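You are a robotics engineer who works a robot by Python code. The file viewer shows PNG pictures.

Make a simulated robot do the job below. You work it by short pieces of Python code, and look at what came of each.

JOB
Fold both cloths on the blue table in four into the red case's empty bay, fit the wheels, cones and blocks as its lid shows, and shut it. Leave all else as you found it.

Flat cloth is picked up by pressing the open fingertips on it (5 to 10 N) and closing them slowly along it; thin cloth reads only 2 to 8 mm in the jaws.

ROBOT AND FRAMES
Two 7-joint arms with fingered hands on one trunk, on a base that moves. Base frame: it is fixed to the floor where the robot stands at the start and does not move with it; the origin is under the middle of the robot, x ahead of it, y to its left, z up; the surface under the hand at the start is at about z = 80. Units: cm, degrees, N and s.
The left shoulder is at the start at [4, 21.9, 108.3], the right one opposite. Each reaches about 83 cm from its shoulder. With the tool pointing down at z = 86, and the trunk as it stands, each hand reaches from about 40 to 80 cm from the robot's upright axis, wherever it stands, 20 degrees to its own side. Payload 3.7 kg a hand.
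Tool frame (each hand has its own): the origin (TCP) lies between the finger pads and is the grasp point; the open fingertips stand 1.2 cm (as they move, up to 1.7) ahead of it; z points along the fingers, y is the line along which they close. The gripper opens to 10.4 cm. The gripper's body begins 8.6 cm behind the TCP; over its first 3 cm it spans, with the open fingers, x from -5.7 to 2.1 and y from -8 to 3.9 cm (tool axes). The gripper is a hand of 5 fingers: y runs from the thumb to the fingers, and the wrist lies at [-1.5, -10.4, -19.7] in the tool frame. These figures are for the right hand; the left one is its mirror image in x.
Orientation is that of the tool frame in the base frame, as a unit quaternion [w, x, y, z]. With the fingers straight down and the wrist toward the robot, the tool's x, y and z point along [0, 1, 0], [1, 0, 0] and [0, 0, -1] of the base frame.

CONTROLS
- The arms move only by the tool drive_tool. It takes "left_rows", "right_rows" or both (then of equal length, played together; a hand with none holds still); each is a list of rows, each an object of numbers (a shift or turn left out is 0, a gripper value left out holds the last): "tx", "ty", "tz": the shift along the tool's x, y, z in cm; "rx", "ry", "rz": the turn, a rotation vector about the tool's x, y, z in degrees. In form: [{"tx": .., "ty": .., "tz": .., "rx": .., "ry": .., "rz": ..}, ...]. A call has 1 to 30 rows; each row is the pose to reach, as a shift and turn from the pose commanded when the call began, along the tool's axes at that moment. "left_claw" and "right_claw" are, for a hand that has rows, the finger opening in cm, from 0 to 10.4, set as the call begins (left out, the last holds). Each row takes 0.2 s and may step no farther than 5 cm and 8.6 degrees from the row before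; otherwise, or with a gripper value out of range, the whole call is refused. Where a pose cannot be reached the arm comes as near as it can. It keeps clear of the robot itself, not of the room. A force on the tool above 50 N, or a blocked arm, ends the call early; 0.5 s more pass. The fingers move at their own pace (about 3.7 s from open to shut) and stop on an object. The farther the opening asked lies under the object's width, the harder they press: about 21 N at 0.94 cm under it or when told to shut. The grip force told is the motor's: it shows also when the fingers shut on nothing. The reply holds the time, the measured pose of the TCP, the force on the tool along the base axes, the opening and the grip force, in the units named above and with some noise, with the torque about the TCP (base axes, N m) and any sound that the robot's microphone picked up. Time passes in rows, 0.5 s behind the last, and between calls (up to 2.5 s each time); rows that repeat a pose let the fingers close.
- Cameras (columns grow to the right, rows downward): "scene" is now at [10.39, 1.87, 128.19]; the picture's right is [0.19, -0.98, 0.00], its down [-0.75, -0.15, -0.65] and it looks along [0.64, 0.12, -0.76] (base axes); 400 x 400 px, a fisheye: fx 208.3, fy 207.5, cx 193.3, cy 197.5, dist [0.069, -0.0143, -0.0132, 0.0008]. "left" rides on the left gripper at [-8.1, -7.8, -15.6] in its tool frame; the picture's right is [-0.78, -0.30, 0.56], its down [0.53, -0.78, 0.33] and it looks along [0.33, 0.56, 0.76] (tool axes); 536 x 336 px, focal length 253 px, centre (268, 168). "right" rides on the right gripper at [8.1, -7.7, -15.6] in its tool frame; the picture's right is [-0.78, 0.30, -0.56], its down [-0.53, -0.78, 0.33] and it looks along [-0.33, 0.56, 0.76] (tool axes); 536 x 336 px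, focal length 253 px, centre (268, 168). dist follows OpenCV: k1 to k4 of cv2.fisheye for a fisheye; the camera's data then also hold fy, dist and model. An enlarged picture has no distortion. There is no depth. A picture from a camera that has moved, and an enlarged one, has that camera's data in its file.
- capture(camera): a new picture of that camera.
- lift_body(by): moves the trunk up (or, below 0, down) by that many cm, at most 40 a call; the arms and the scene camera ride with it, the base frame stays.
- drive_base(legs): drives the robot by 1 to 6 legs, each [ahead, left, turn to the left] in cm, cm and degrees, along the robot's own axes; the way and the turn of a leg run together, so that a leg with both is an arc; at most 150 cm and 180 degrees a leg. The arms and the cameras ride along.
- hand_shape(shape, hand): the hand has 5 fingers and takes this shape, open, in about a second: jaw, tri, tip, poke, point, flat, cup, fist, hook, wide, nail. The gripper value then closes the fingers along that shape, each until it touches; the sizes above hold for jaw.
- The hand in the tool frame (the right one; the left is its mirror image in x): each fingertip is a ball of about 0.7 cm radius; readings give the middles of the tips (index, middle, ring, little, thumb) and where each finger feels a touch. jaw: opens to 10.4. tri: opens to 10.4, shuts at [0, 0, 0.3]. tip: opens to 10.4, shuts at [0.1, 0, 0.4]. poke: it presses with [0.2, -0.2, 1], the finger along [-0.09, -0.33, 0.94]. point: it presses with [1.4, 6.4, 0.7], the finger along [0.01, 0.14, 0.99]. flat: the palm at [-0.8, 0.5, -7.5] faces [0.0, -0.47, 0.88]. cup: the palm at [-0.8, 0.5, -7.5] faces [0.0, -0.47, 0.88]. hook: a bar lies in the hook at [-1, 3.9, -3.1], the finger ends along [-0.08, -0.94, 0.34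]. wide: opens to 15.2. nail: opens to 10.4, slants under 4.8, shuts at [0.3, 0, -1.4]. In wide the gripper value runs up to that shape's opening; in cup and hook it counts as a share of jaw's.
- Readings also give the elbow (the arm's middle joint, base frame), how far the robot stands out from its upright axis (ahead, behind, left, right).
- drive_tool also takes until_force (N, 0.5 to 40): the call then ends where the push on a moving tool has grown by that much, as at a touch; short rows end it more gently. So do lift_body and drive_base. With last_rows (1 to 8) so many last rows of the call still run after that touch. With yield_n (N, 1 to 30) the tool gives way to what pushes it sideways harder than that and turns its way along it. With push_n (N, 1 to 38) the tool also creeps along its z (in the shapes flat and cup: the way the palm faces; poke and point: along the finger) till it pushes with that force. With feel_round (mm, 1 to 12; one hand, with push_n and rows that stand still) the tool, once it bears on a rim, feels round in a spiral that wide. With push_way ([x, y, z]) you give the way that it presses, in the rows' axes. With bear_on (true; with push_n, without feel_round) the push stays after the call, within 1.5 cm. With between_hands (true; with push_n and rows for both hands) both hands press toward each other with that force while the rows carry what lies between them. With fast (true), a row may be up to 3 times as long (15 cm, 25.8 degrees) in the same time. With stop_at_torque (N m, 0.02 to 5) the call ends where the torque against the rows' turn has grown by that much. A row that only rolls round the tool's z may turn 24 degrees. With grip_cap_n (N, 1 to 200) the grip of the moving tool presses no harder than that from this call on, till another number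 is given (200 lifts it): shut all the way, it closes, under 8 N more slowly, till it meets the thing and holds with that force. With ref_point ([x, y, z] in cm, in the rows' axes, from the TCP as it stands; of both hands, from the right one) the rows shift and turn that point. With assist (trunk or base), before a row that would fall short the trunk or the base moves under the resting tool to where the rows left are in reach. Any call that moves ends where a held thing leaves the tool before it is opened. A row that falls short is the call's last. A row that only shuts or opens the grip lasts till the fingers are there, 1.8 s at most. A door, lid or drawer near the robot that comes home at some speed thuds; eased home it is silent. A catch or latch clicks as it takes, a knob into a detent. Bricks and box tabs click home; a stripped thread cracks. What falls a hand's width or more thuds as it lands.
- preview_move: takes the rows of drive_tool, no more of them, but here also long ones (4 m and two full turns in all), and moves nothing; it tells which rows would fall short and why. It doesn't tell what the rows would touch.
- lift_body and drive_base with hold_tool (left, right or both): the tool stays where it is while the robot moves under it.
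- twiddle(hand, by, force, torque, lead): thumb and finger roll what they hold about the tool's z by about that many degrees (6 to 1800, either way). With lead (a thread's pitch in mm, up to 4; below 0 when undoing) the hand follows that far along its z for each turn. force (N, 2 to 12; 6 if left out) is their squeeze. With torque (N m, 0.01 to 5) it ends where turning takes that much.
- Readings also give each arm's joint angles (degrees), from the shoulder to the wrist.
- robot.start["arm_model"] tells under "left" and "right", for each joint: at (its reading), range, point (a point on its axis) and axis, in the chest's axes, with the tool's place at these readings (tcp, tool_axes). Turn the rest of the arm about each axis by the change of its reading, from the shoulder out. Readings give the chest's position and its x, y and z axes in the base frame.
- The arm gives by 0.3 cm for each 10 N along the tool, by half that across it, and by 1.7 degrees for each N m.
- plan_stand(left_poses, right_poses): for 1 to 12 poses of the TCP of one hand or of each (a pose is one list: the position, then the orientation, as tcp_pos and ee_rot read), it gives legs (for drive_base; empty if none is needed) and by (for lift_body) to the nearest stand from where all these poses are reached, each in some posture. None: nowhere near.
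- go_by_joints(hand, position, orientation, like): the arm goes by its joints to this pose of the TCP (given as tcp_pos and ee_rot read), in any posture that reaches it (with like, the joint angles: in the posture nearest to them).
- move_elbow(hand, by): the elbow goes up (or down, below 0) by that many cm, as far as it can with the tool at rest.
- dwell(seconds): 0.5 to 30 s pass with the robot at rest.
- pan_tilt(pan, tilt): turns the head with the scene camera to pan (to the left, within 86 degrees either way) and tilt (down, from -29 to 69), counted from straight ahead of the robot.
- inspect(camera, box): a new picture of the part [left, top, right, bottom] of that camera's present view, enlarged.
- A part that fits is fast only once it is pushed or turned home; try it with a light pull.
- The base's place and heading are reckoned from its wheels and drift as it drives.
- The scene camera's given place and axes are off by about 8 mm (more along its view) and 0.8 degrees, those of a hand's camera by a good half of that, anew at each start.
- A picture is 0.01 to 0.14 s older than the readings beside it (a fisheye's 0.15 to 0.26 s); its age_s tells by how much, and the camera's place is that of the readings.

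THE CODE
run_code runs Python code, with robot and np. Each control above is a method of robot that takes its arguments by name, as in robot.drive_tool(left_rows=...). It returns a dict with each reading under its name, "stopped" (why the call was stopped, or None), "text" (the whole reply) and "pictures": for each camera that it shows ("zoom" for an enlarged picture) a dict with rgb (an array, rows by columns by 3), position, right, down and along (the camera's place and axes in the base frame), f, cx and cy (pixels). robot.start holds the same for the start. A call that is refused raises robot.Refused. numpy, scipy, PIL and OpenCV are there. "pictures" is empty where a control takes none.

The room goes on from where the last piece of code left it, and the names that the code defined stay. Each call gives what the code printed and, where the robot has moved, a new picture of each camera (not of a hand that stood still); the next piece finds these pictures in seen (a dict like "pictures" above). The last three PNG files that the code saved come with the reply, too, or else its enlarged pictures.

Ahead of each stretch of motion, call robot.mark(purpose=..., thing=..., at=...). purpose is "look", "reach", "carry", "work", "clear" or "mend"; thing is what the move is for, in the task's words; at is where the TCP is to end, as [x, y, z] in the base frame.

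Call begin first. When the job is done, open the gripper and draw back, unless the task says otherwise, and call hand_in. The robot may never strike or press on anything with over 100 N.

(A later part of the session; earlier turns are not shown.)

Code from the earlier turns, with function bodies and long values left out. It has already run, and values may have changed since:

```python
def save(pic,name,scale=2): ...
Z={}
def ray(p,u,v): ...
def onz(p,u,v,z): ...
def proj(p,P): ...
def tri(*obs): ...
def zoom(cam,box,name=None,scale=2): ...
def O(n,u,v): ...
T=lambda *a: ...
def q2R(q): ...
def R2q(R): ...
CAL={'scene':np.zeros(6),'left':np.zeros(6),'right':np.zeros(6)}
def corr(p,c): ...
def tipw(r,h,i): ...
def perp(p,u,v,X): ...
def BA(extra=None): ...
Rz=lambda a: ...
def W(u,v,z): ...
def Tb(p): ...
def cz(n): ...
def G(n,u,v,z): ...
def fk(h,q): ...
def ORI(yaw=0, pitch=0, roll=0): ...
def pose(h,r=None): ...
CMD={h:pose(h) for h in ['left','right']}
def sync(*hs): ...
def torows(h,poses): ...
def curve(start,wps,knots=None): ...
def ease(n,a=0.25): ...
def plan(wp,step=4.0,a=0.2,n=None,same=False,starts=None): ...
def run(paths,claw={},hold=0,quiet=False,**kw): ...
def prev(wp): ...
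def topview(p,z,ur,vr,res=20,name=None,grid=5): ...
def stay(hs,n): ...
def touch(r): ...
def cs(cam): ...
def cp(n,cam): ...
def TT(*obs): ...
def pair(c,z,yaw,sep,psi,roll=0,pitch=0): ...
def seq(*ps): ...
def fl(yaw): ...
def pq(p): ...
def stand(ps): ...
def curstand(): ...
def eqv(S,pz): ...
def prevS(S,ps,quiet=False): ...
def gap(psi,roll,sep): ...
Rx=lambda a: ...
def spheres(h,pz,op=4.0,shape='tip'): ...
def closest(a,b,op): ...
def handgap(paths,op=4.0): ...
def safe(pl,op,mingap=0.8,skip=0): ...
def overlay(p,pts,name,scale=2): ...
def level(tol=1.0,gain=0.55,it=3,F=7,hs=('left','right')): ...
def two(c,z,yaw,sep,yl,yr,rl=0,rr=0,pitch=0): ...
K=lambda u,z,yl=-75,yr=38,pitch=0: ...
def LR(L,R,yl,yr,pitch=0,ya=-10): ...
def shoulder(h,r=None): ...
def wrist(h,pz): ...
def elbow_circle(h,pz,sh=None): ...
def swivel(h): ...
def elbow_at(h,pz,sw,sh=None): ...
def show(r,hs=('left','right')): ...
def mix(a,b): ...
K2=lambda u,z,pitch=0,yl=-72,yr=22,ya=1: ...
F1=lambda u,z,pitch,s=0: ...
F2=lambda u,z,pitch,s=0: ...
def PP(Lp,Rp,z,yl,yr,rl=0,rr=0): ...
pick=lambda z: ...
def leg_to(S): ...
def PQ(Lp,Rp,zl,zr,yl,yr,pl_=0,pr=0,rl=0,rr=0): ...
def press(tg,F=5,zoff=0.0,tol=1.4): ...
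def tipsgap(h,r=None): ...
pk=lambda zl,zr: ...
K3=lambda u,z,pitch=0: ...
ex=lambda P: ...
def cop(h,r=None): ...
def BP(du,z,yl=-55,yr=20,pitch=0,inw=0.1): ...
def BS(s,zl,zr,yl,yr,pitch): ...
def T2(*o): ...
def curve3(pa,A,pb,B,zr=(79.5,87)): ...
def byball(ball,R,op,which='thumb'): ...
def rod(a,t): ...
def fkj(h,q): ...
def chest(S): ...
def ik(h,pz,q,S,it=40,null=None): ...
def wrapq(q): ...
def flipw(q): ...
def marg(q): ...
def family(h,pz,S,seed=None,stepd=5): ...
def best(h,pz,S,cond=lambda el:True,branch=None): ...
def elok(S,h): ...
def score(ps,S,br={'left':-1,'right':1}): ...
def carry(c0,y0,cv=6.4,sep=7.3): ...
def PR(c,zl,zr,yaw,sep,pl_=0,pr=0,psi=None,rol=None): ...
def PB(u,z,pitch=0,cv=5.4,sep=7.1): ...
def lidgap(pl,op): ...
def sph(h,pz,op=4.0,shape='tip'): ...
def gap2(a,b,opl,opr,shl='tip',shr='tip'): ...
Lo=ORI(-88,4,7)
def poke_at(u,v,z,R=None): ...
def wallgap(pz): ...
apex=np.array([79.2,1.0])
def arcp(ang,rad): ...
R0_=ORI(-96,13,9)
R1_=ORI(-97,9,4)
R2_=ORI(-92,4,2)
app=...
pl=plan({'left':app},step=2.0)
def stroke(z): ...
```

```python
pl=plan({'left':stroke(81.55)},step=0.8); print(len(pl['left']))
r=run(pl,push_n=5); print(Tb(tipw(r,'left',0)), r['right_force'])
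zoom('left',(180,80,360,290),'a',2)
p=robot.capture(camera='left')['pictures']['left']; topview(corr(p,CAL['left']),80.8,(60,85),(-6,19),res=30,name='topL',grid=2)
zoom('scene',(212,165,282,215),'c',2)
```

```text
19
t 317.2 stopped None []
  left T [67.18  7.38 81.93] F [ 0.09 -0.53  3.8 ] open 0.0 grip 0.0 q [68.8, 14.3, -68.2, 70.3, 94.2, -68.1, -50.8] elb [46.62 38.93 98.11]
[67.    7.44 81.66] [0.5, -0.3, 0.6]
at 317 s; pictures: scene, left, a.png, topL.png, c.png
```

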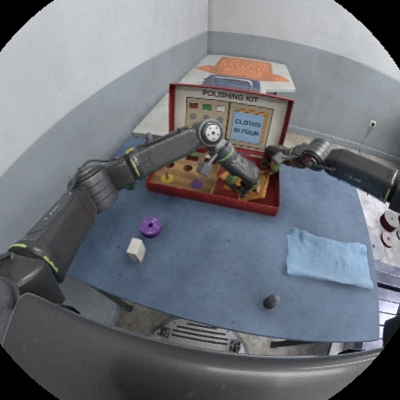

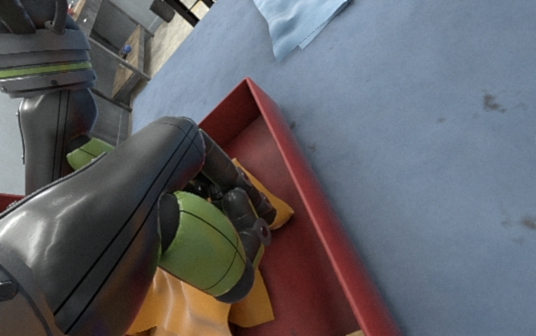

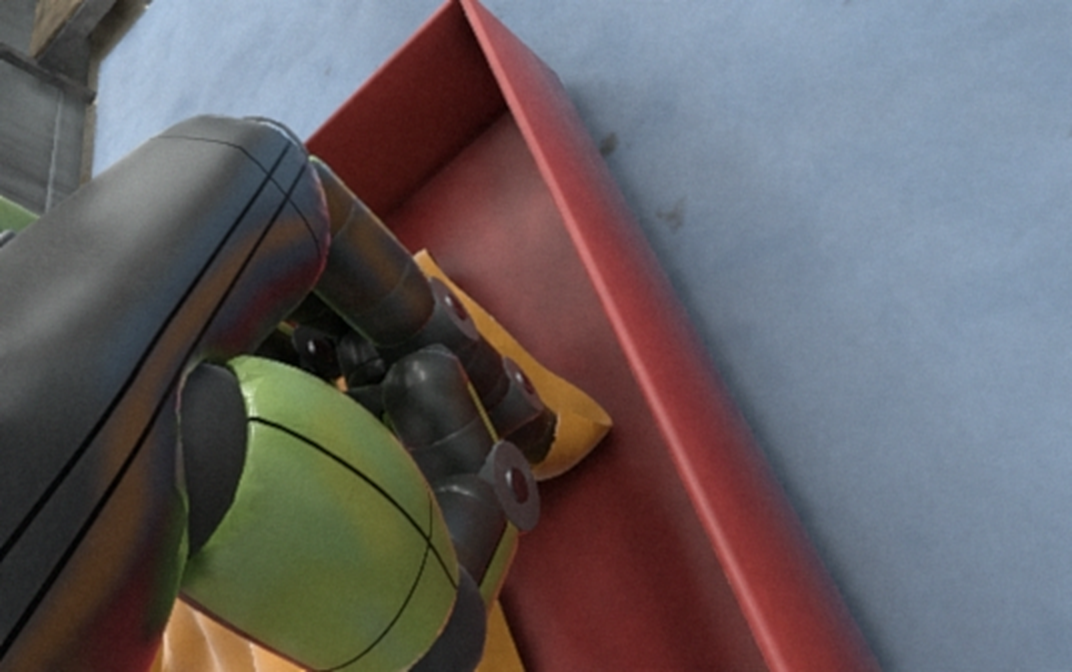

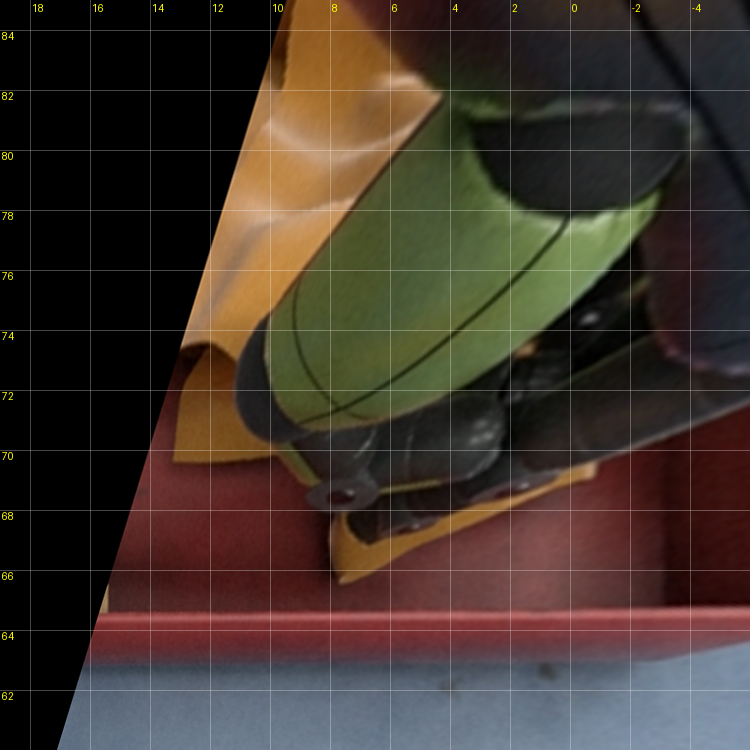

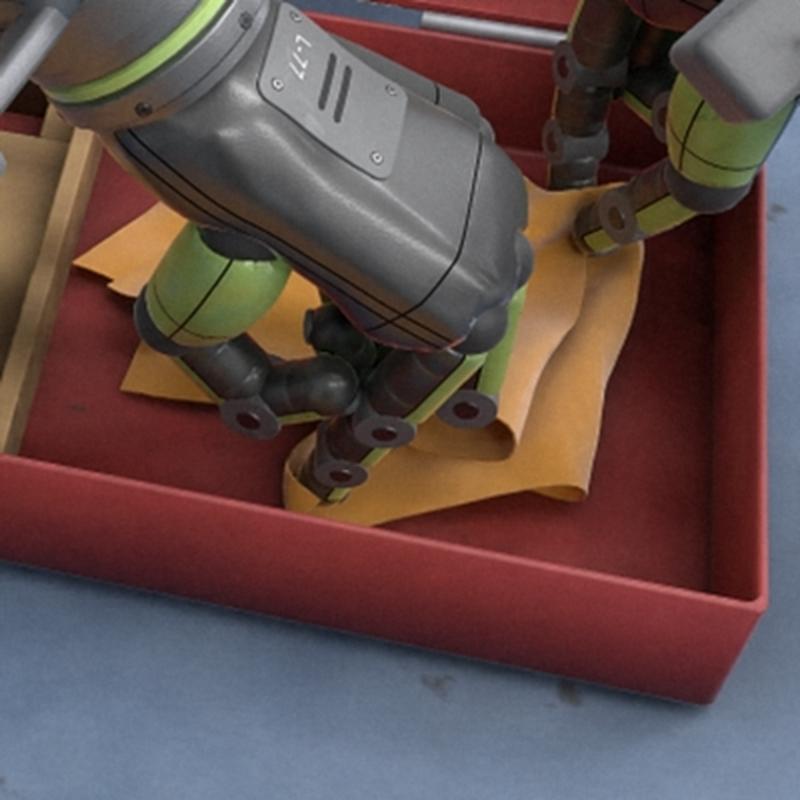

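```python
p=robot.capture(camera='right')['pictures']['right']; save(p,'b.png',2); Z['b']=p; topview(corr(p,CAL['right']),81.0,(60,85),(-6,19),res=30,name='topR',grid=2)
topview(cz('c'),81.0,(60,85),(-6,19),res=30,name='topS',grid=2)
```

```text
at 317 s; pictures: b.png, topR.png, topS.png
```

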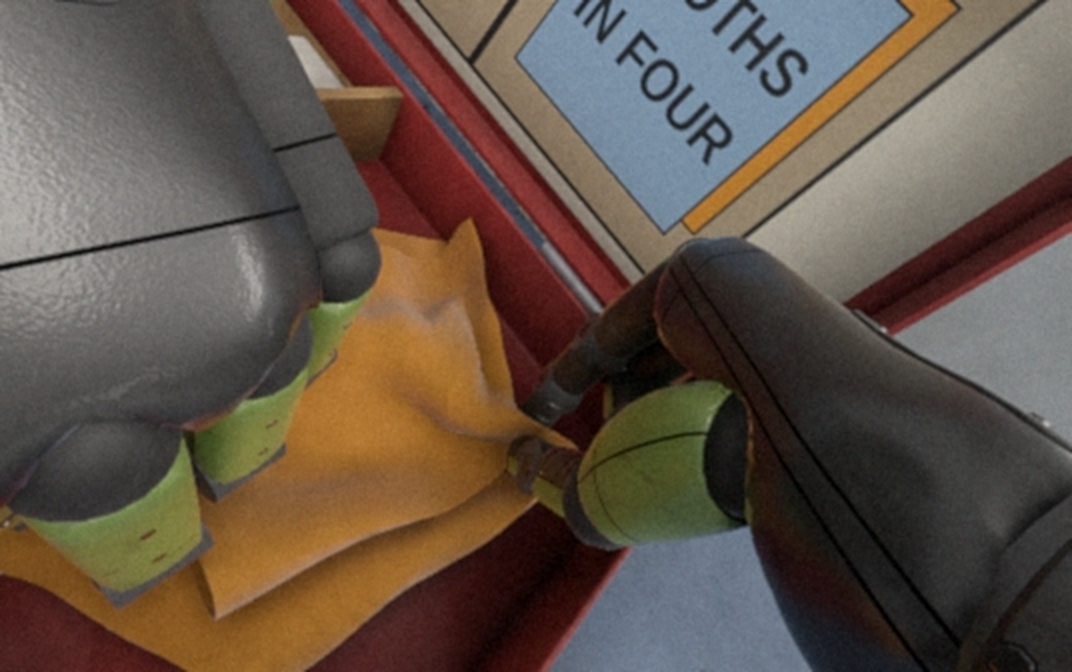

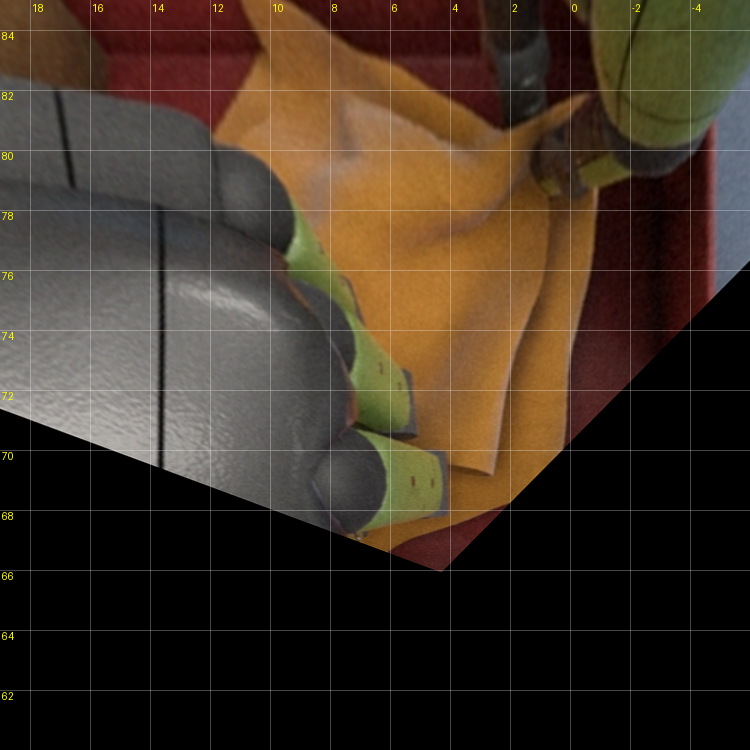

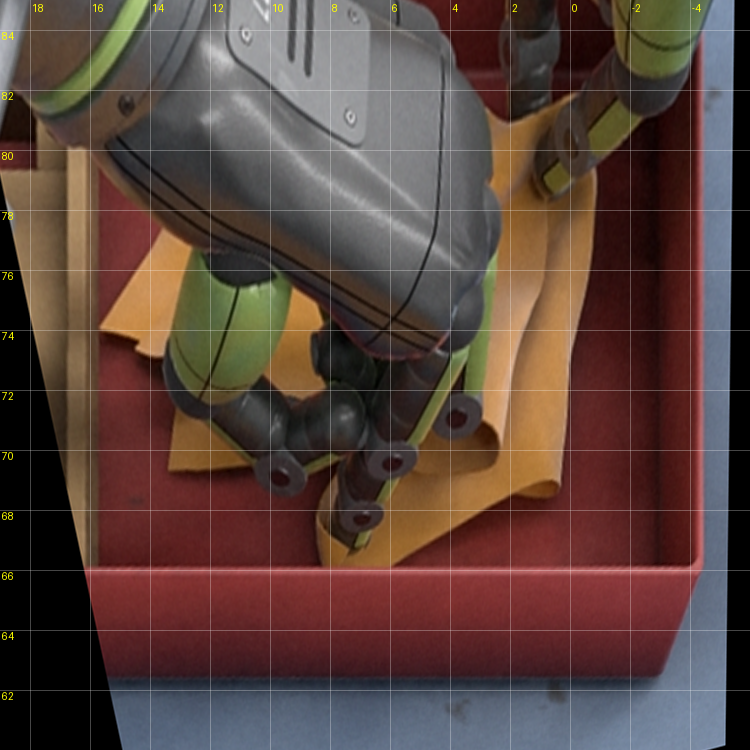

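```python
R3_=ORI(-90,0,2)
wp=[poke_at(*arcp(53,13.7),81.6,R2_),poke_at(*arcp(43,13.7),81.6,R3_)]
pl=plan({'left':wp},step=0.8); print(len(pl['left']),[Tb(w[0]).round(1) for w in wp])
robot.mark(purpose='mend',thing='orange cloth',at=list(wp[-1][0]))
r=run(pl,push_n=5); print(Tb(tipw(r,'left',0)), r['right_force'])
p=robot.capture(camera='right')['pictures']['right']; topview(corr(p,CAL['right']),81.0,(60,85),(-6,19),res=30,name='topR',grid=2)
zoom('left',(130,130,360,336),'a',2)
zoom('scene',(202,165,282,215),'c',2)
```

```text
8 [array([68.5,  9.6, 82. ]), array([70. , 11.4, 82.1])]
t 319.2 stopped None []
  left T [70.03 11.47 81.91] F [-0.39 -0.84  3.5 ] open 0.0 grip 0.0 q [71.1, 14.8, -67.8, 63.6, 94.1, -71.7, -54.0] elb [47.   39.16 99.41]
[69.81 11.63 81.71] [0.7, -0.3, 0.6]
at 319 s; pictures: scene, left, topR.png, a.png, c.png
```

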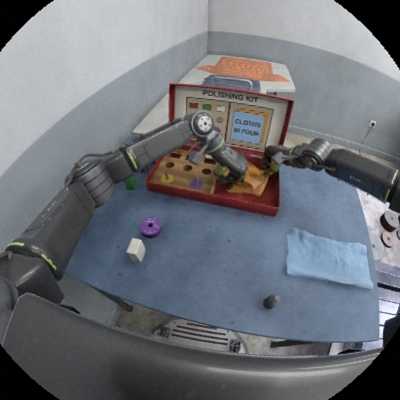

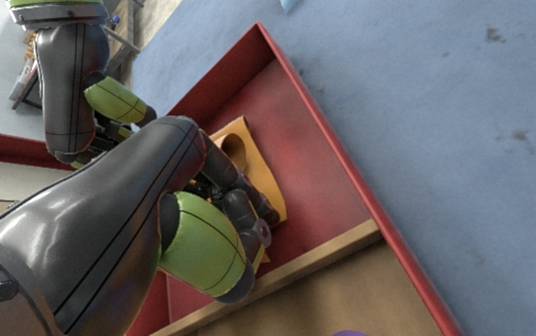

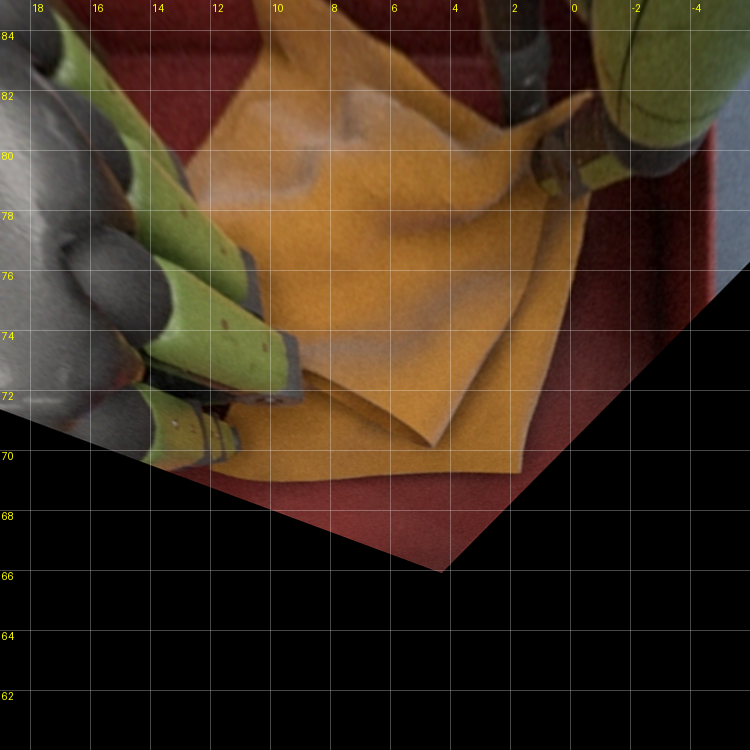

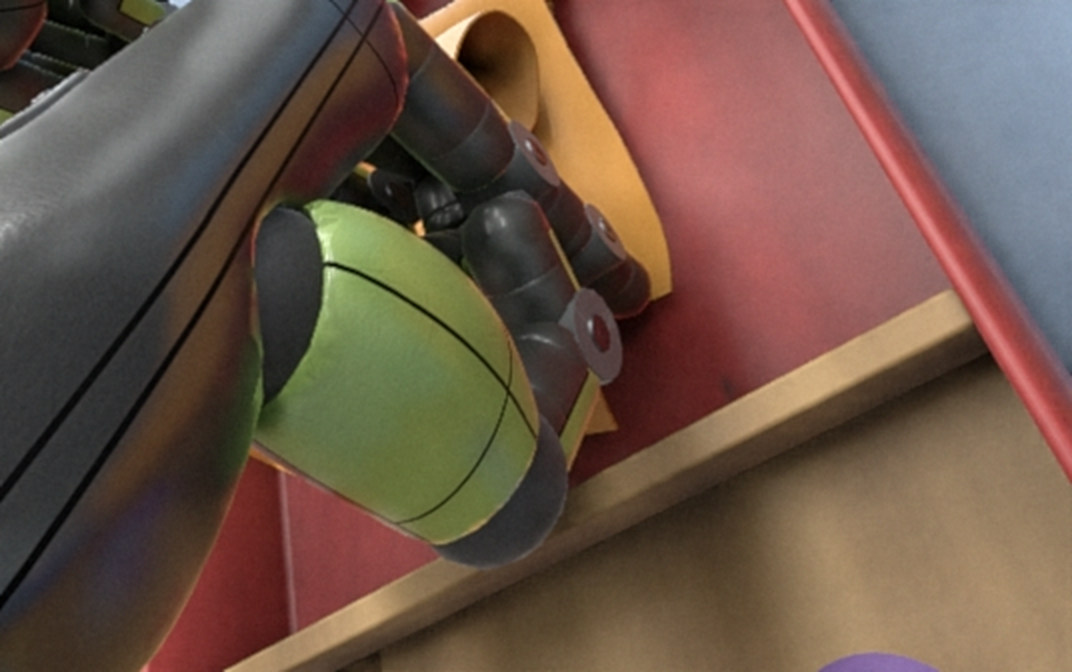

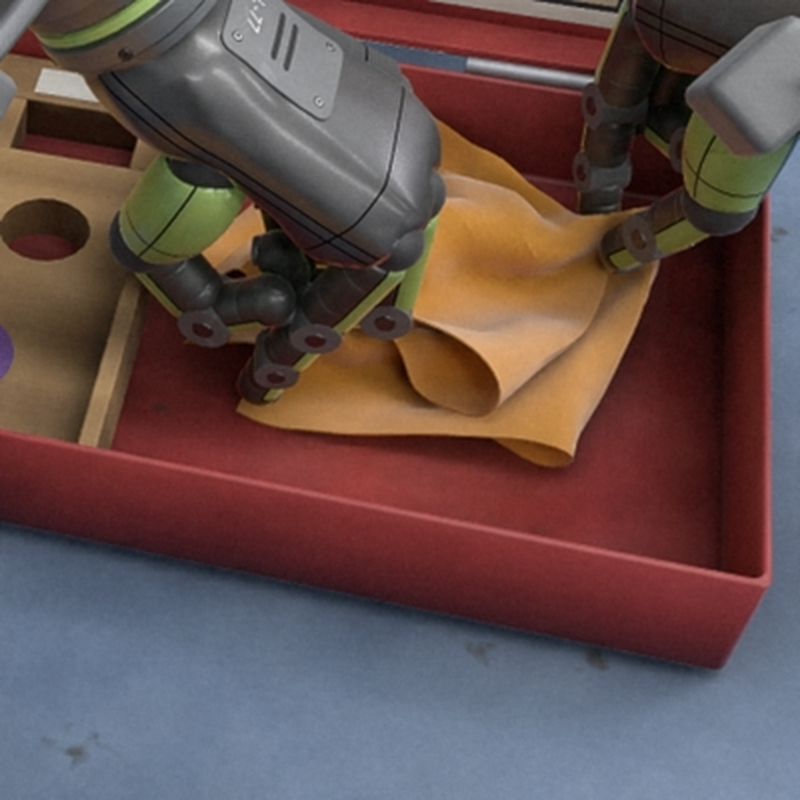

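```python
wp=[poke_at(69.6,11.4,85.5,R3_),poke_at(65,16,90,ORI(-70,0,0))]
pl=plan({'left':wp},step=2.2)
robot.mark(purpose='clear',thing='orange cloth',at=list(wp[-1][0]))
r=run(pl)
p=robot.capture(camera='right')['pictures']['right']; topview(corr(p,CAL['right']),81.0,(60,85),(-6,19),res=30,name='topR',grid=2)
zoom('scene',(212,160,282,215),'c',2); topview(cz('c'),81.0,(60,85),(-6,19),res=30,name='topS',grid=2)
```

```text
t 321.3 stopped None []
  left T [65.08 16.41 90.24] F [ 0.29 -0.06 -0.4 ] open 0.0 grip 0.1 q [75.2, 31.7, -66.0, 92.6, 88.9, -71.0, -18.4] elb [ 43.79  47.75 102.4 ]
at 321 s; pictures: scene, left, topR.png, c.png, topS.png
```

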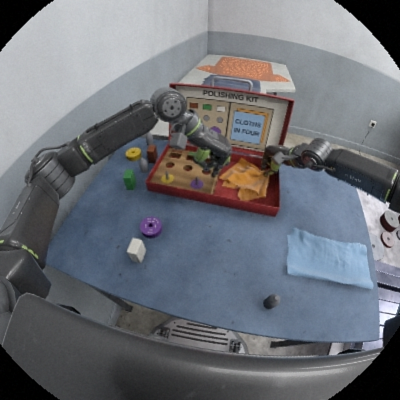

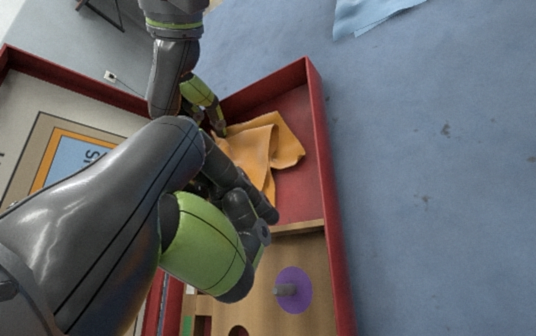

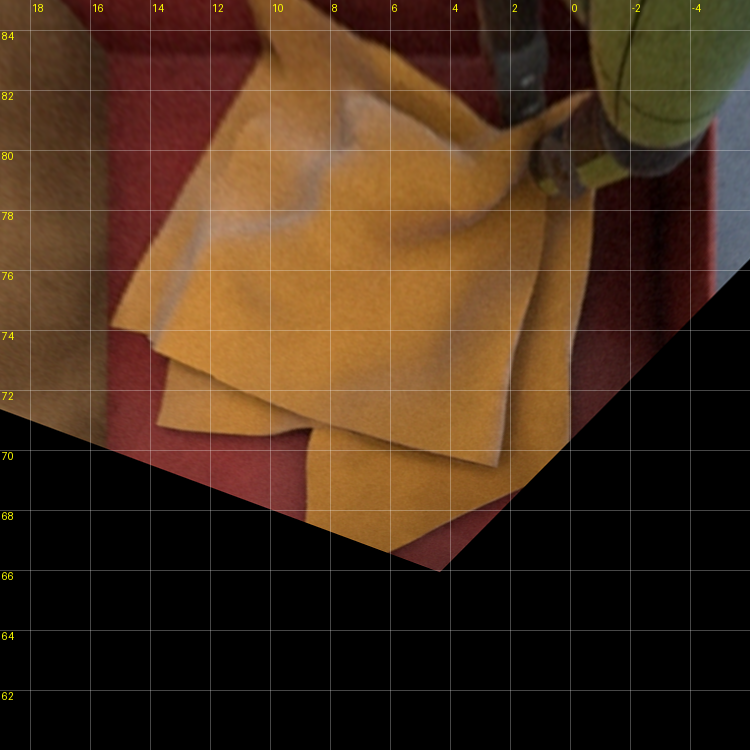

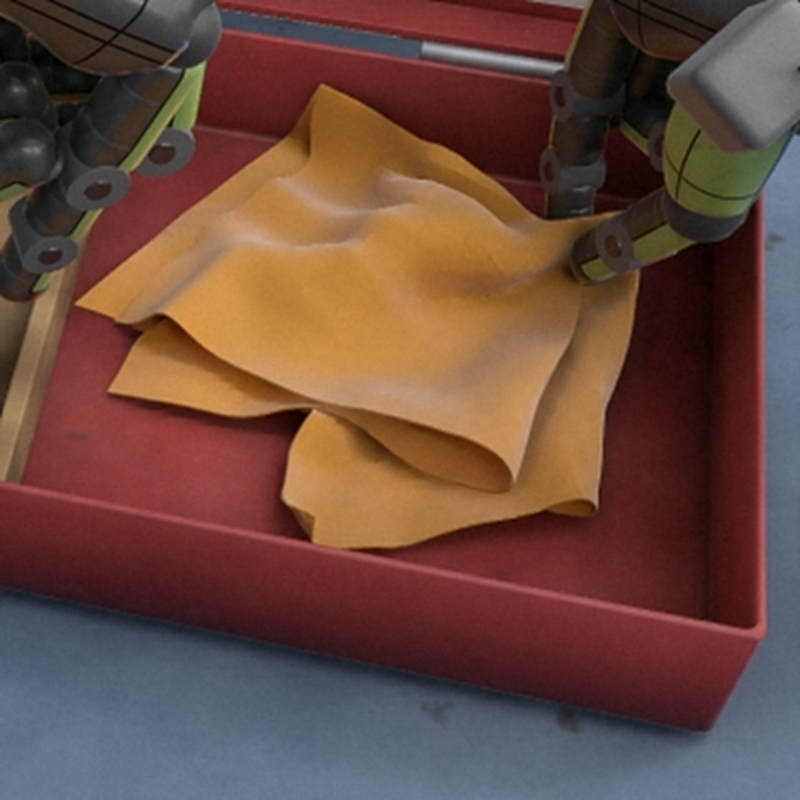

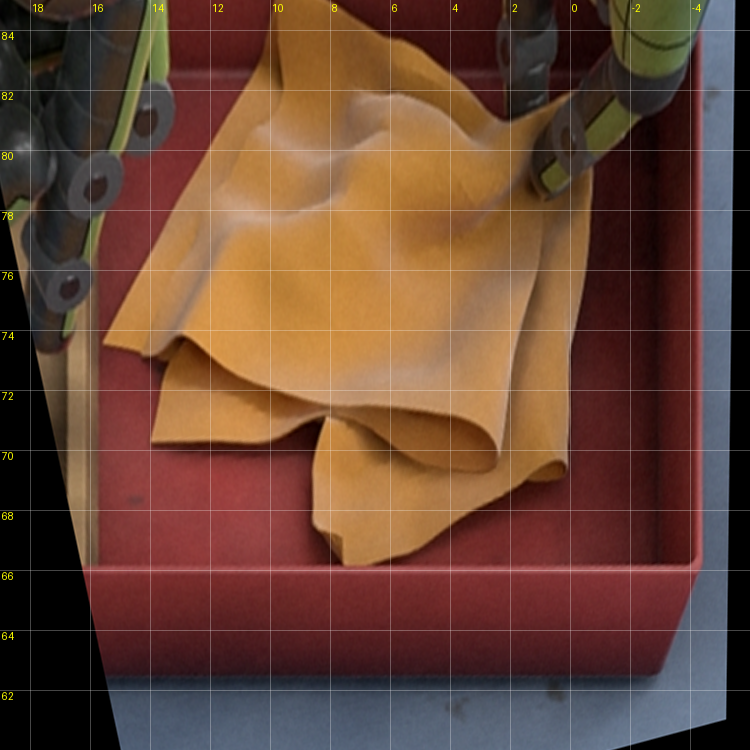

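```python
sw=swivel('left'); print(sw)
for tgt in [(W(58,22,91),ORI(-40,0,0)),(W(55,24,91),ORI(-20,0,0)),(W(60,27,92),ORI(-20,5,0)),(W(62,30,92),ORI(-10,10,0))]:
    print(Tb(tgt[0]),[elbow_at('left',tgt,s).round(1) for s in (sw,sw-20,sw-35)])
```

```text
70.1959969899998
[58. 22. 91.] [array([ 37.7,  54.2, 101.2]), array([38.1, 49.8, 93.5]), array([38.2, 44.8, 88.9])]
[55. 24. 91.] [array([ 36.5,  55. , 100.7]), array([36.8, 50.3, 92.6]), array([36.9, 45.1, 87.8])]
[60. 27. 92.] [array([ 34.8,  56.2, 101. ]), array([35.6, 51.8, 93.2]), array([36.3, 46.8, 88.5])]
[62. 30. 92.] [array([ 33.3,  57. , 100.3]), array([34. , 52.5, 92.4]), array([34.7, 47.5, 87.8])]
at 321 s; pictures: none, as the robot has not moved
```

```python
wp=[(W(77,2.5,88),ORI(29,10,8)),(W(73,3,96),ORI(29,12,3)),(W(67,0,102),ORI(29,15,0)),(W(58,-3,102.5),ORI(29,15,0))]
pl=plan({'right':wp},step=2.2); g=[gap2(CMD['left'],p,0,0.6,'poke')[0] for p in pl['right']]; print(g,lidgap(pl,0.6))
if min(g)>1.5 and safe(pl,0.6,-9):
    robot.mark(purpose='mend',thing='orange cloth',at=list(wp[-1][0]))
    r=run(pl)
    zoom('scene',(200,130,340,270),'c',2); save(robot.capture(camera='left')['pictures']['left'],'a.png',2)
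```

```text
[9.5, 9.3, 9.1, 9.0, 9.2, 9.6, 10.2, 11.1, 10.5, 10.0, 9.9, 10.2, 10.9, 11.7, 12.2, 12.6, 13.2, 14.0, 14.7, 15.3, 15.7, 15.9] 1.2
gap min 9.24
every row is in reach
t 326.2 stopped None []
  right T [ 58.06  -2.97 102.1 ] F [ 0.55 -0.74  0.5 ] open 0.52 grip 9.8 q [119.6, 64.3, -98.3, 136.8, -109.3, 60.1, -122.3] elb [ 36.9  -39.72 116.1 ]
at 327 s; pictures: scene, right, c.png, a.png
```

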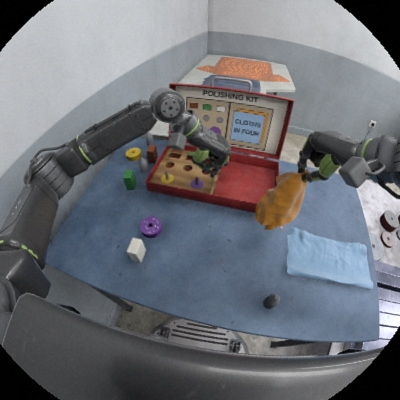

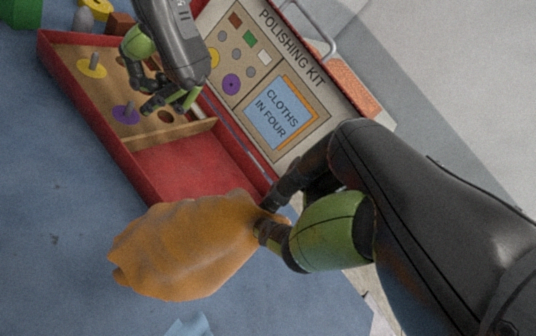

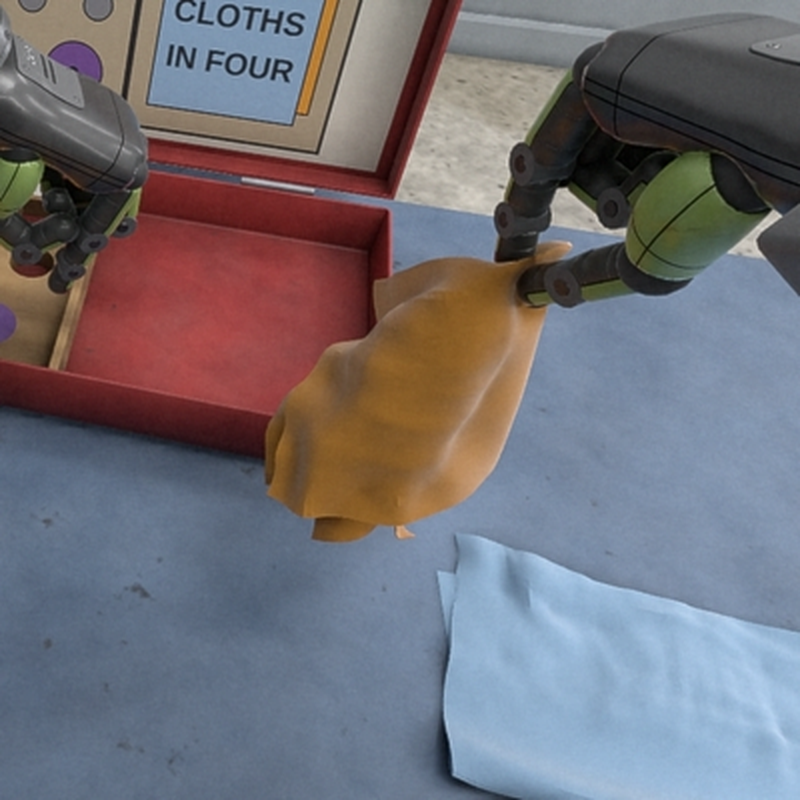

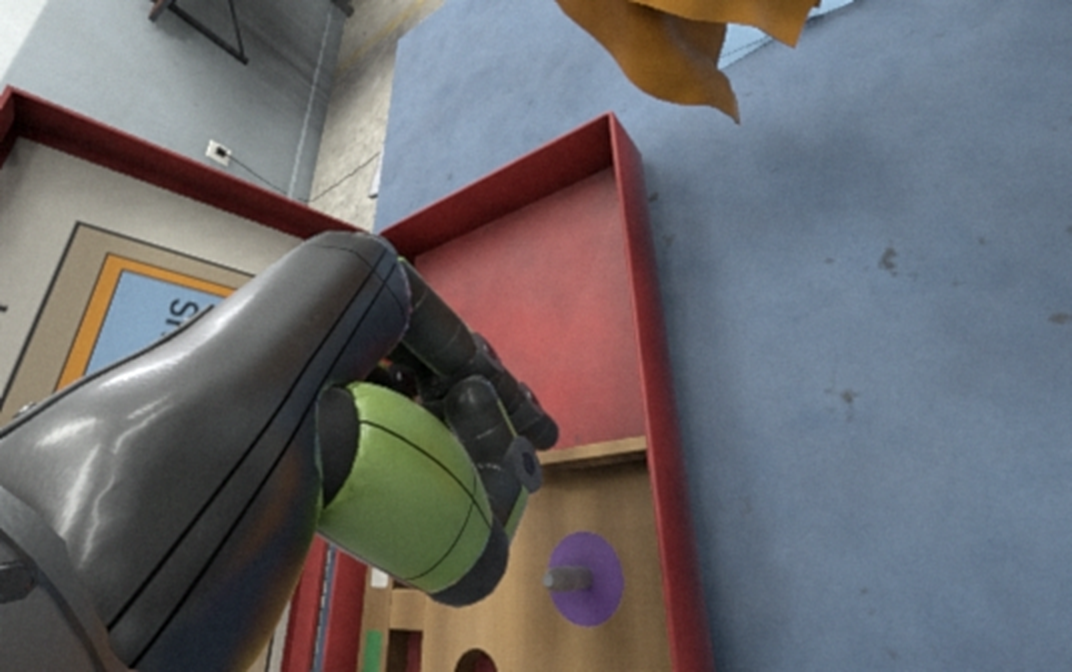

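```python
zoom('scene',(240,185,305,245),'c',2); zoom('right',(90,180,270,320),'b',2); zoom('left',(270,0,440,90),'a',2)
```

```text
at 327 s; pictures: c.png, b.png, a.png
```

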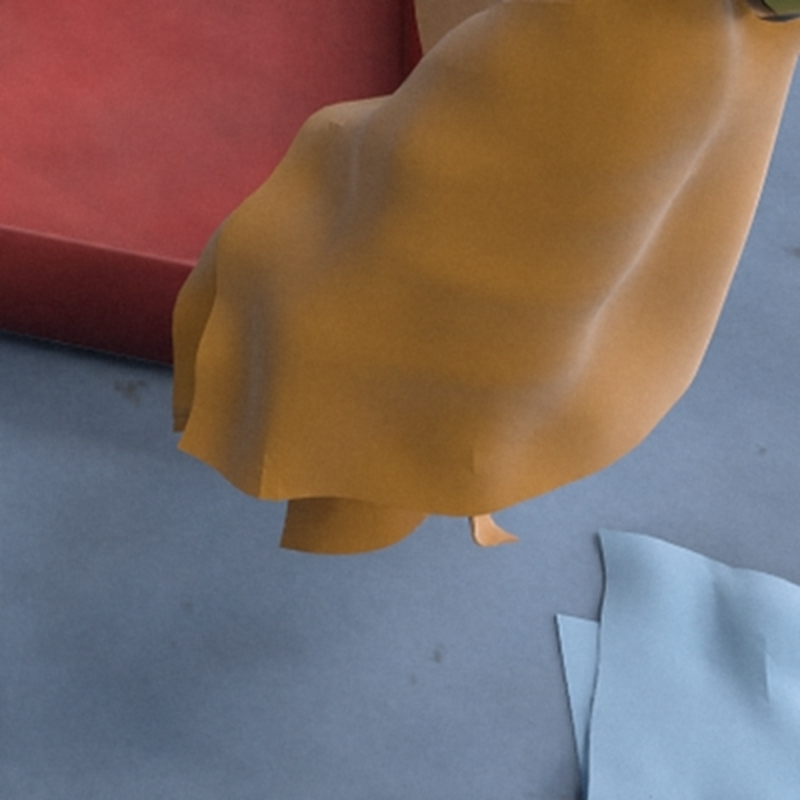

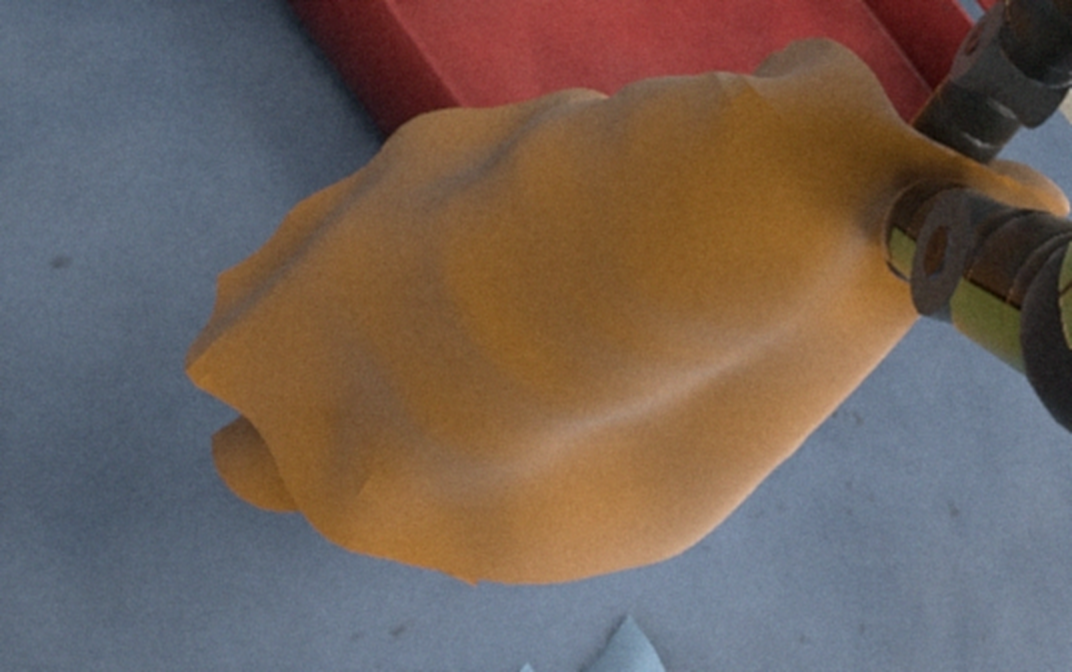

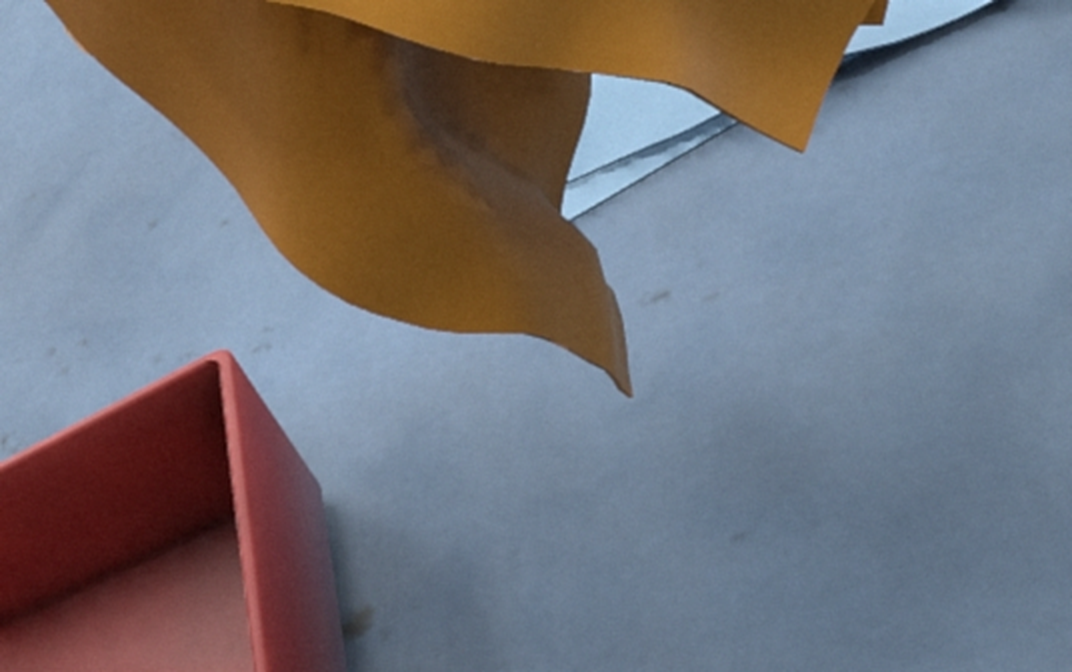

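```python
P1=T2(('c',174,430),('a',632,397)); P2=T2(('c',178,447),('b',218,276),('a',803,152)); P3=T2(('c',280,547),('b',211,440),('a',885,25)); P4=T2(('c',519,538),('b',475,583))
for P_ in (P1,P2,P3,P4): print(P_, np.linalg.norm(P_[0]-[58.06,-2.97,101.8]))
```

```text
(array([56.55,  3.46, 86.36]), [0.05, 0.05]) 16.79435661457418
(array([53.97,  3.88, 89.38]), [0.08, 0.04, 0.09]) 14.762296043858171
(array([52.71,  1.47, 88.38]), [0.06, 0.03, 0.09]) 15.114189715644827
(array([55.67, -3.95, 86.29]), [0.04, 0.04]) 15.72326827159827
at 327 s; pictures: none, as the robot has not moved
```

```python
wp=[(W(61,1,98.5),ORI(29,12,3)),(W(68,2.3,93),ORI(27,10,6)),(W(73.2,2.5,86.5),ORI(25,8,8)),(W(75.0,2.5,83.6),ORI(25,8,8))]
pl=plan({'right':wp},step=2.0); g=[gap2(CMD['left'],p,0,0.6,'poke')[0] for p in pl['right']]; print(min(g),lidgap(pl,0.6))
if min(g)>1.5 and safe(pl,0.6,-9):
    robot.mark(purpose='mend',thing='orange cloth',at=list(wp[-1][0]))
    r=run(pl)
    zoom('scene',(205,160,290,235),'c',2); zoom('left',(230,40,430,260),'a',2)
```

```text
7.5 5.3
gap min 7.76
every row is in reach
t 331.2 stopped None []
  right T [75.    2.61 83.2 ] F [ 0.5  -0.52  0.5 ] open 0.52 grip 9.2 q [92.6, 39.1, -108.0, 93.5, -120.1, 34.7, -125.0] elb [ 48.35 -29.56 109.39]
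at 331 s; pictures: scene, right, c.png, a.png
```

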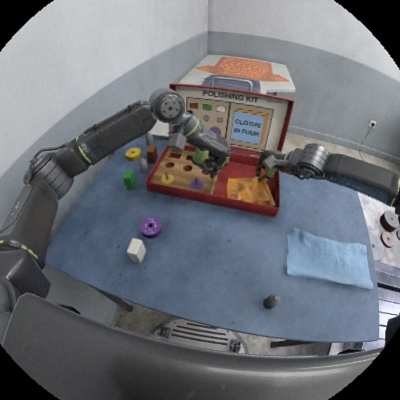

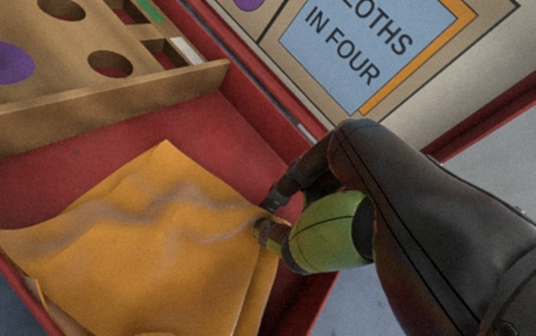

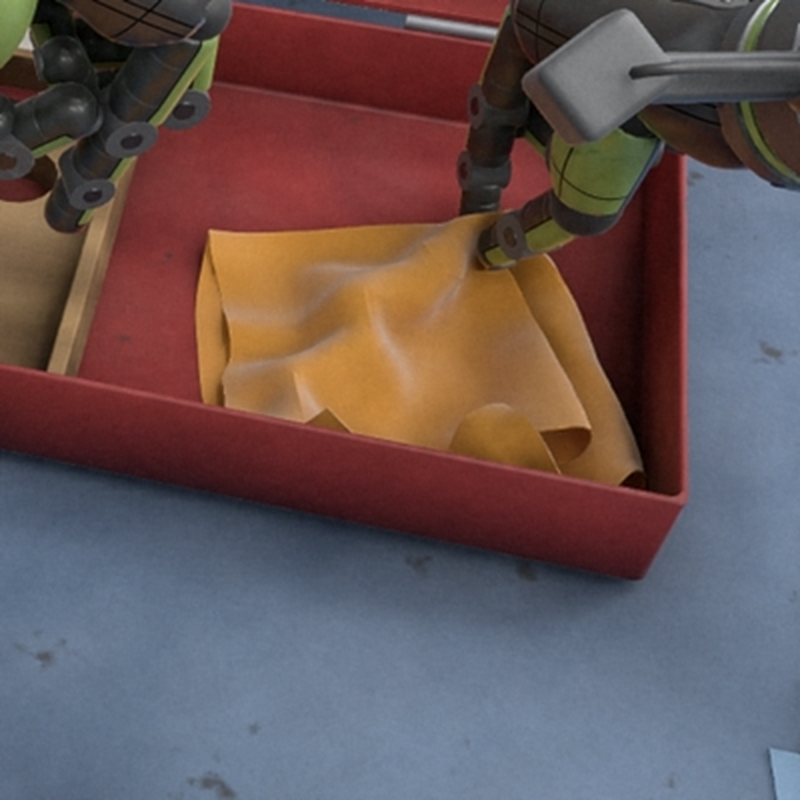

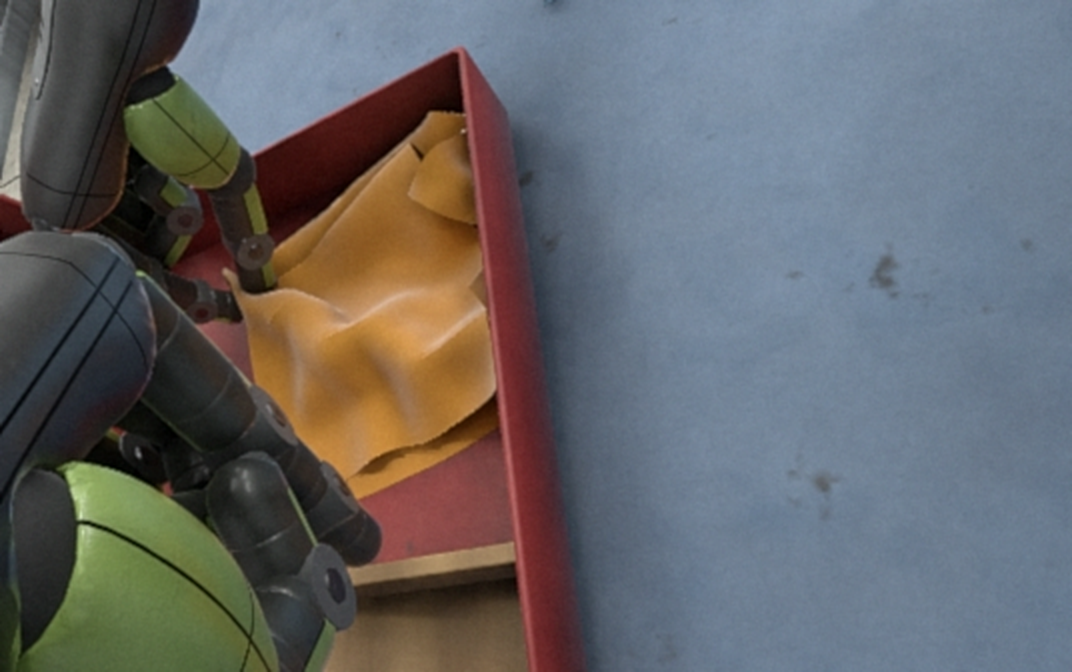

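```python
zoom('scene',(225,190,280,218),'c',2); zoom('left',(285,65,345,175),'a',2); zoom('right',(0,200,220,336),'b',2)
```

```text
at 331 s; pictures: c.png, a.png, b.png
```

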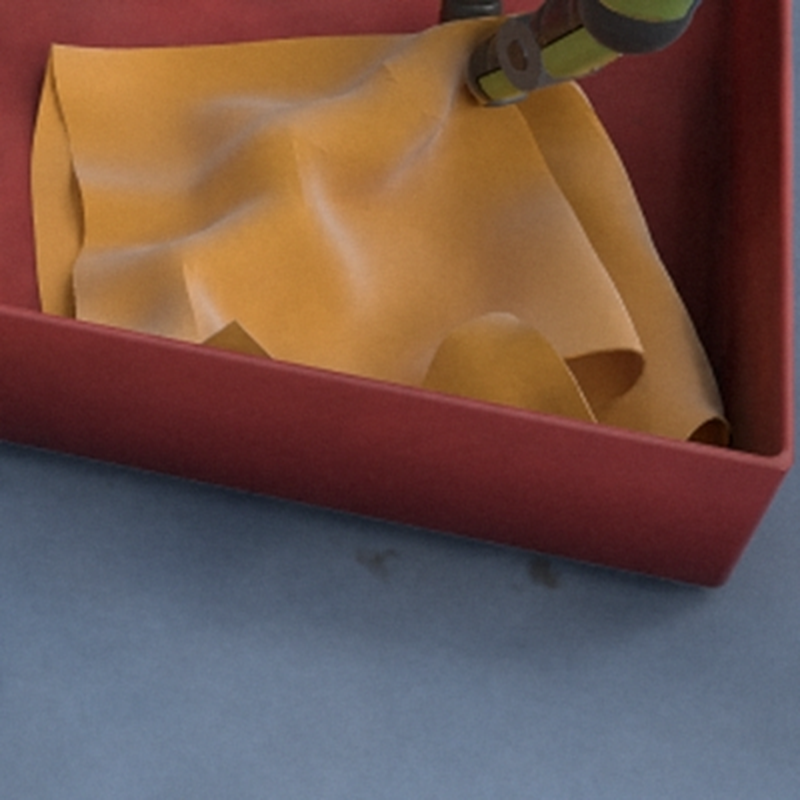

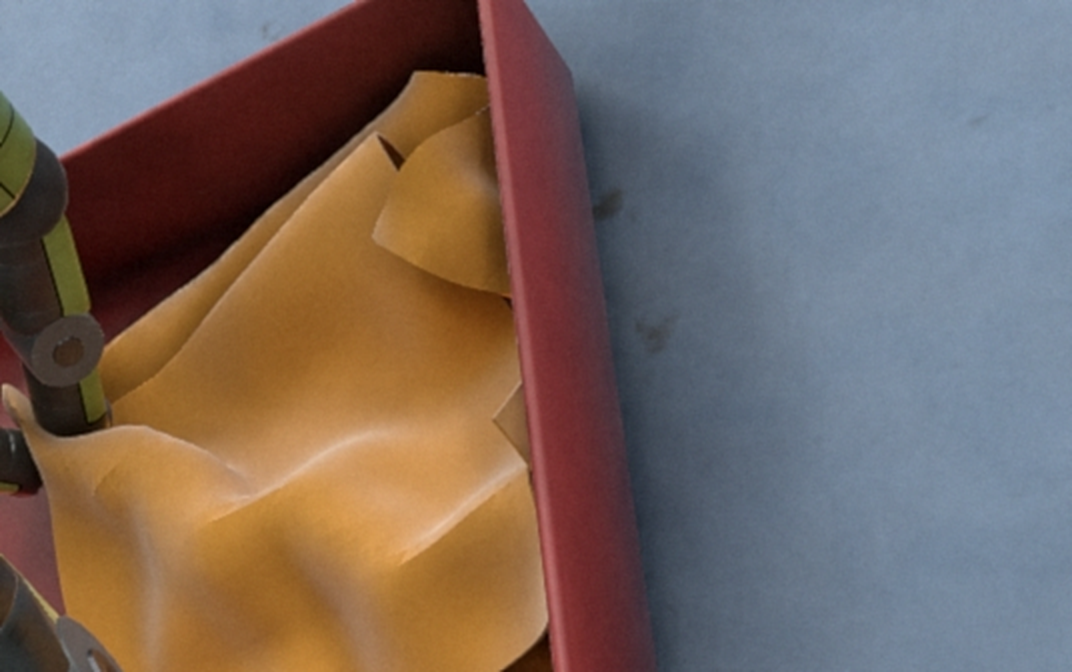

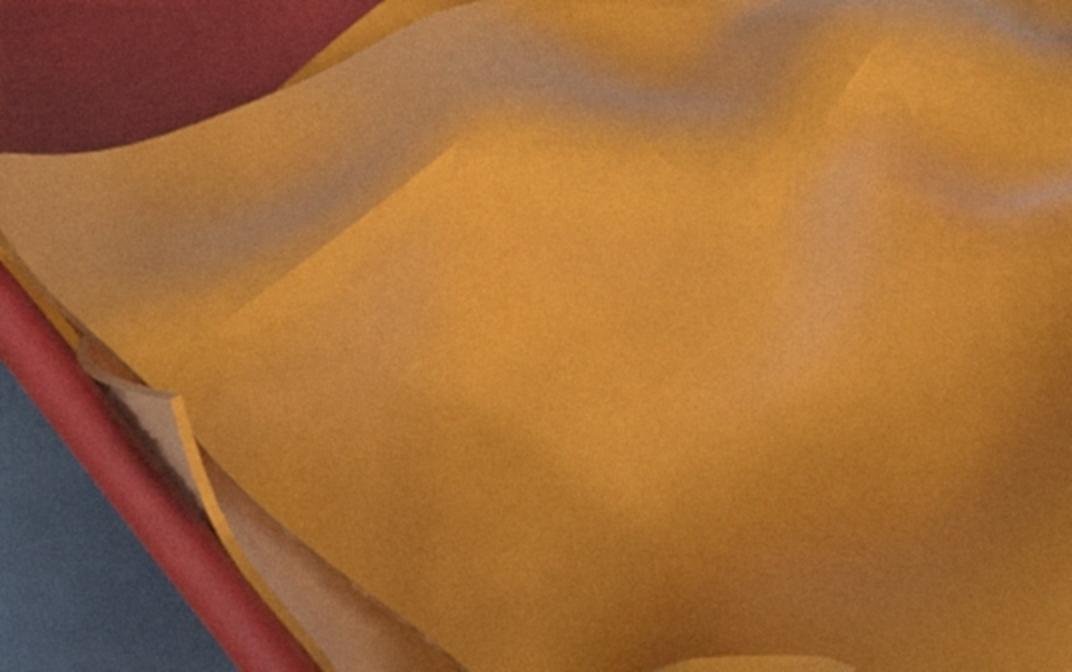

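```python
wp=[(W(72,2,91),ORI(27,10,6)),(W(66,1,100.5),ORI(27,14,3)),(W(57,0.5,101),ORI(27,10,2)),(W(55.5,0.8,97.5),ORI(27,8,2)),(W(60.5,1.8,93),ORI(27,8,4)),(W(67,2.3,89.5),ORI(27,8,6)),(W(71.5,2.5,85.8),ORI(25,8,8)),(W(73.3,2.5,84.0),ORI(25,8,8))]
pl=plan({'right':wp},step=2.2); g=[gap2(CMD['left'],p,0,0.6,'poke')[0] for p in pl['right']]; print(len(g),min(g),lidgap(pl,0.6))
if min(g)>1.5 and safe(pl,0.6,-9):
    robot.mark(purpose='mend',thing='orange cloth',at=list(wp[-1][0]))
    r=run(pl)
    zoom('scene',(205,165,290,240),'c',2); zoom('left',(260,40,430,240),'a',2)
```

```text
37 7.5 5.3
gap min 7.78
every row is in reach
t 340.0 stopped None []
  right T [73.31  2.65 83.59] F [ 0.27 -0.16  0.4 ] open 0.52 grip 9.4 q [95.2, 40.4, -110.3, 98.2, -122.5, 35.6, -120.4] elb [ 47.91 -30.2  110.1 ]
at 340 s; pictures: scene, right, c.png, a.png
```

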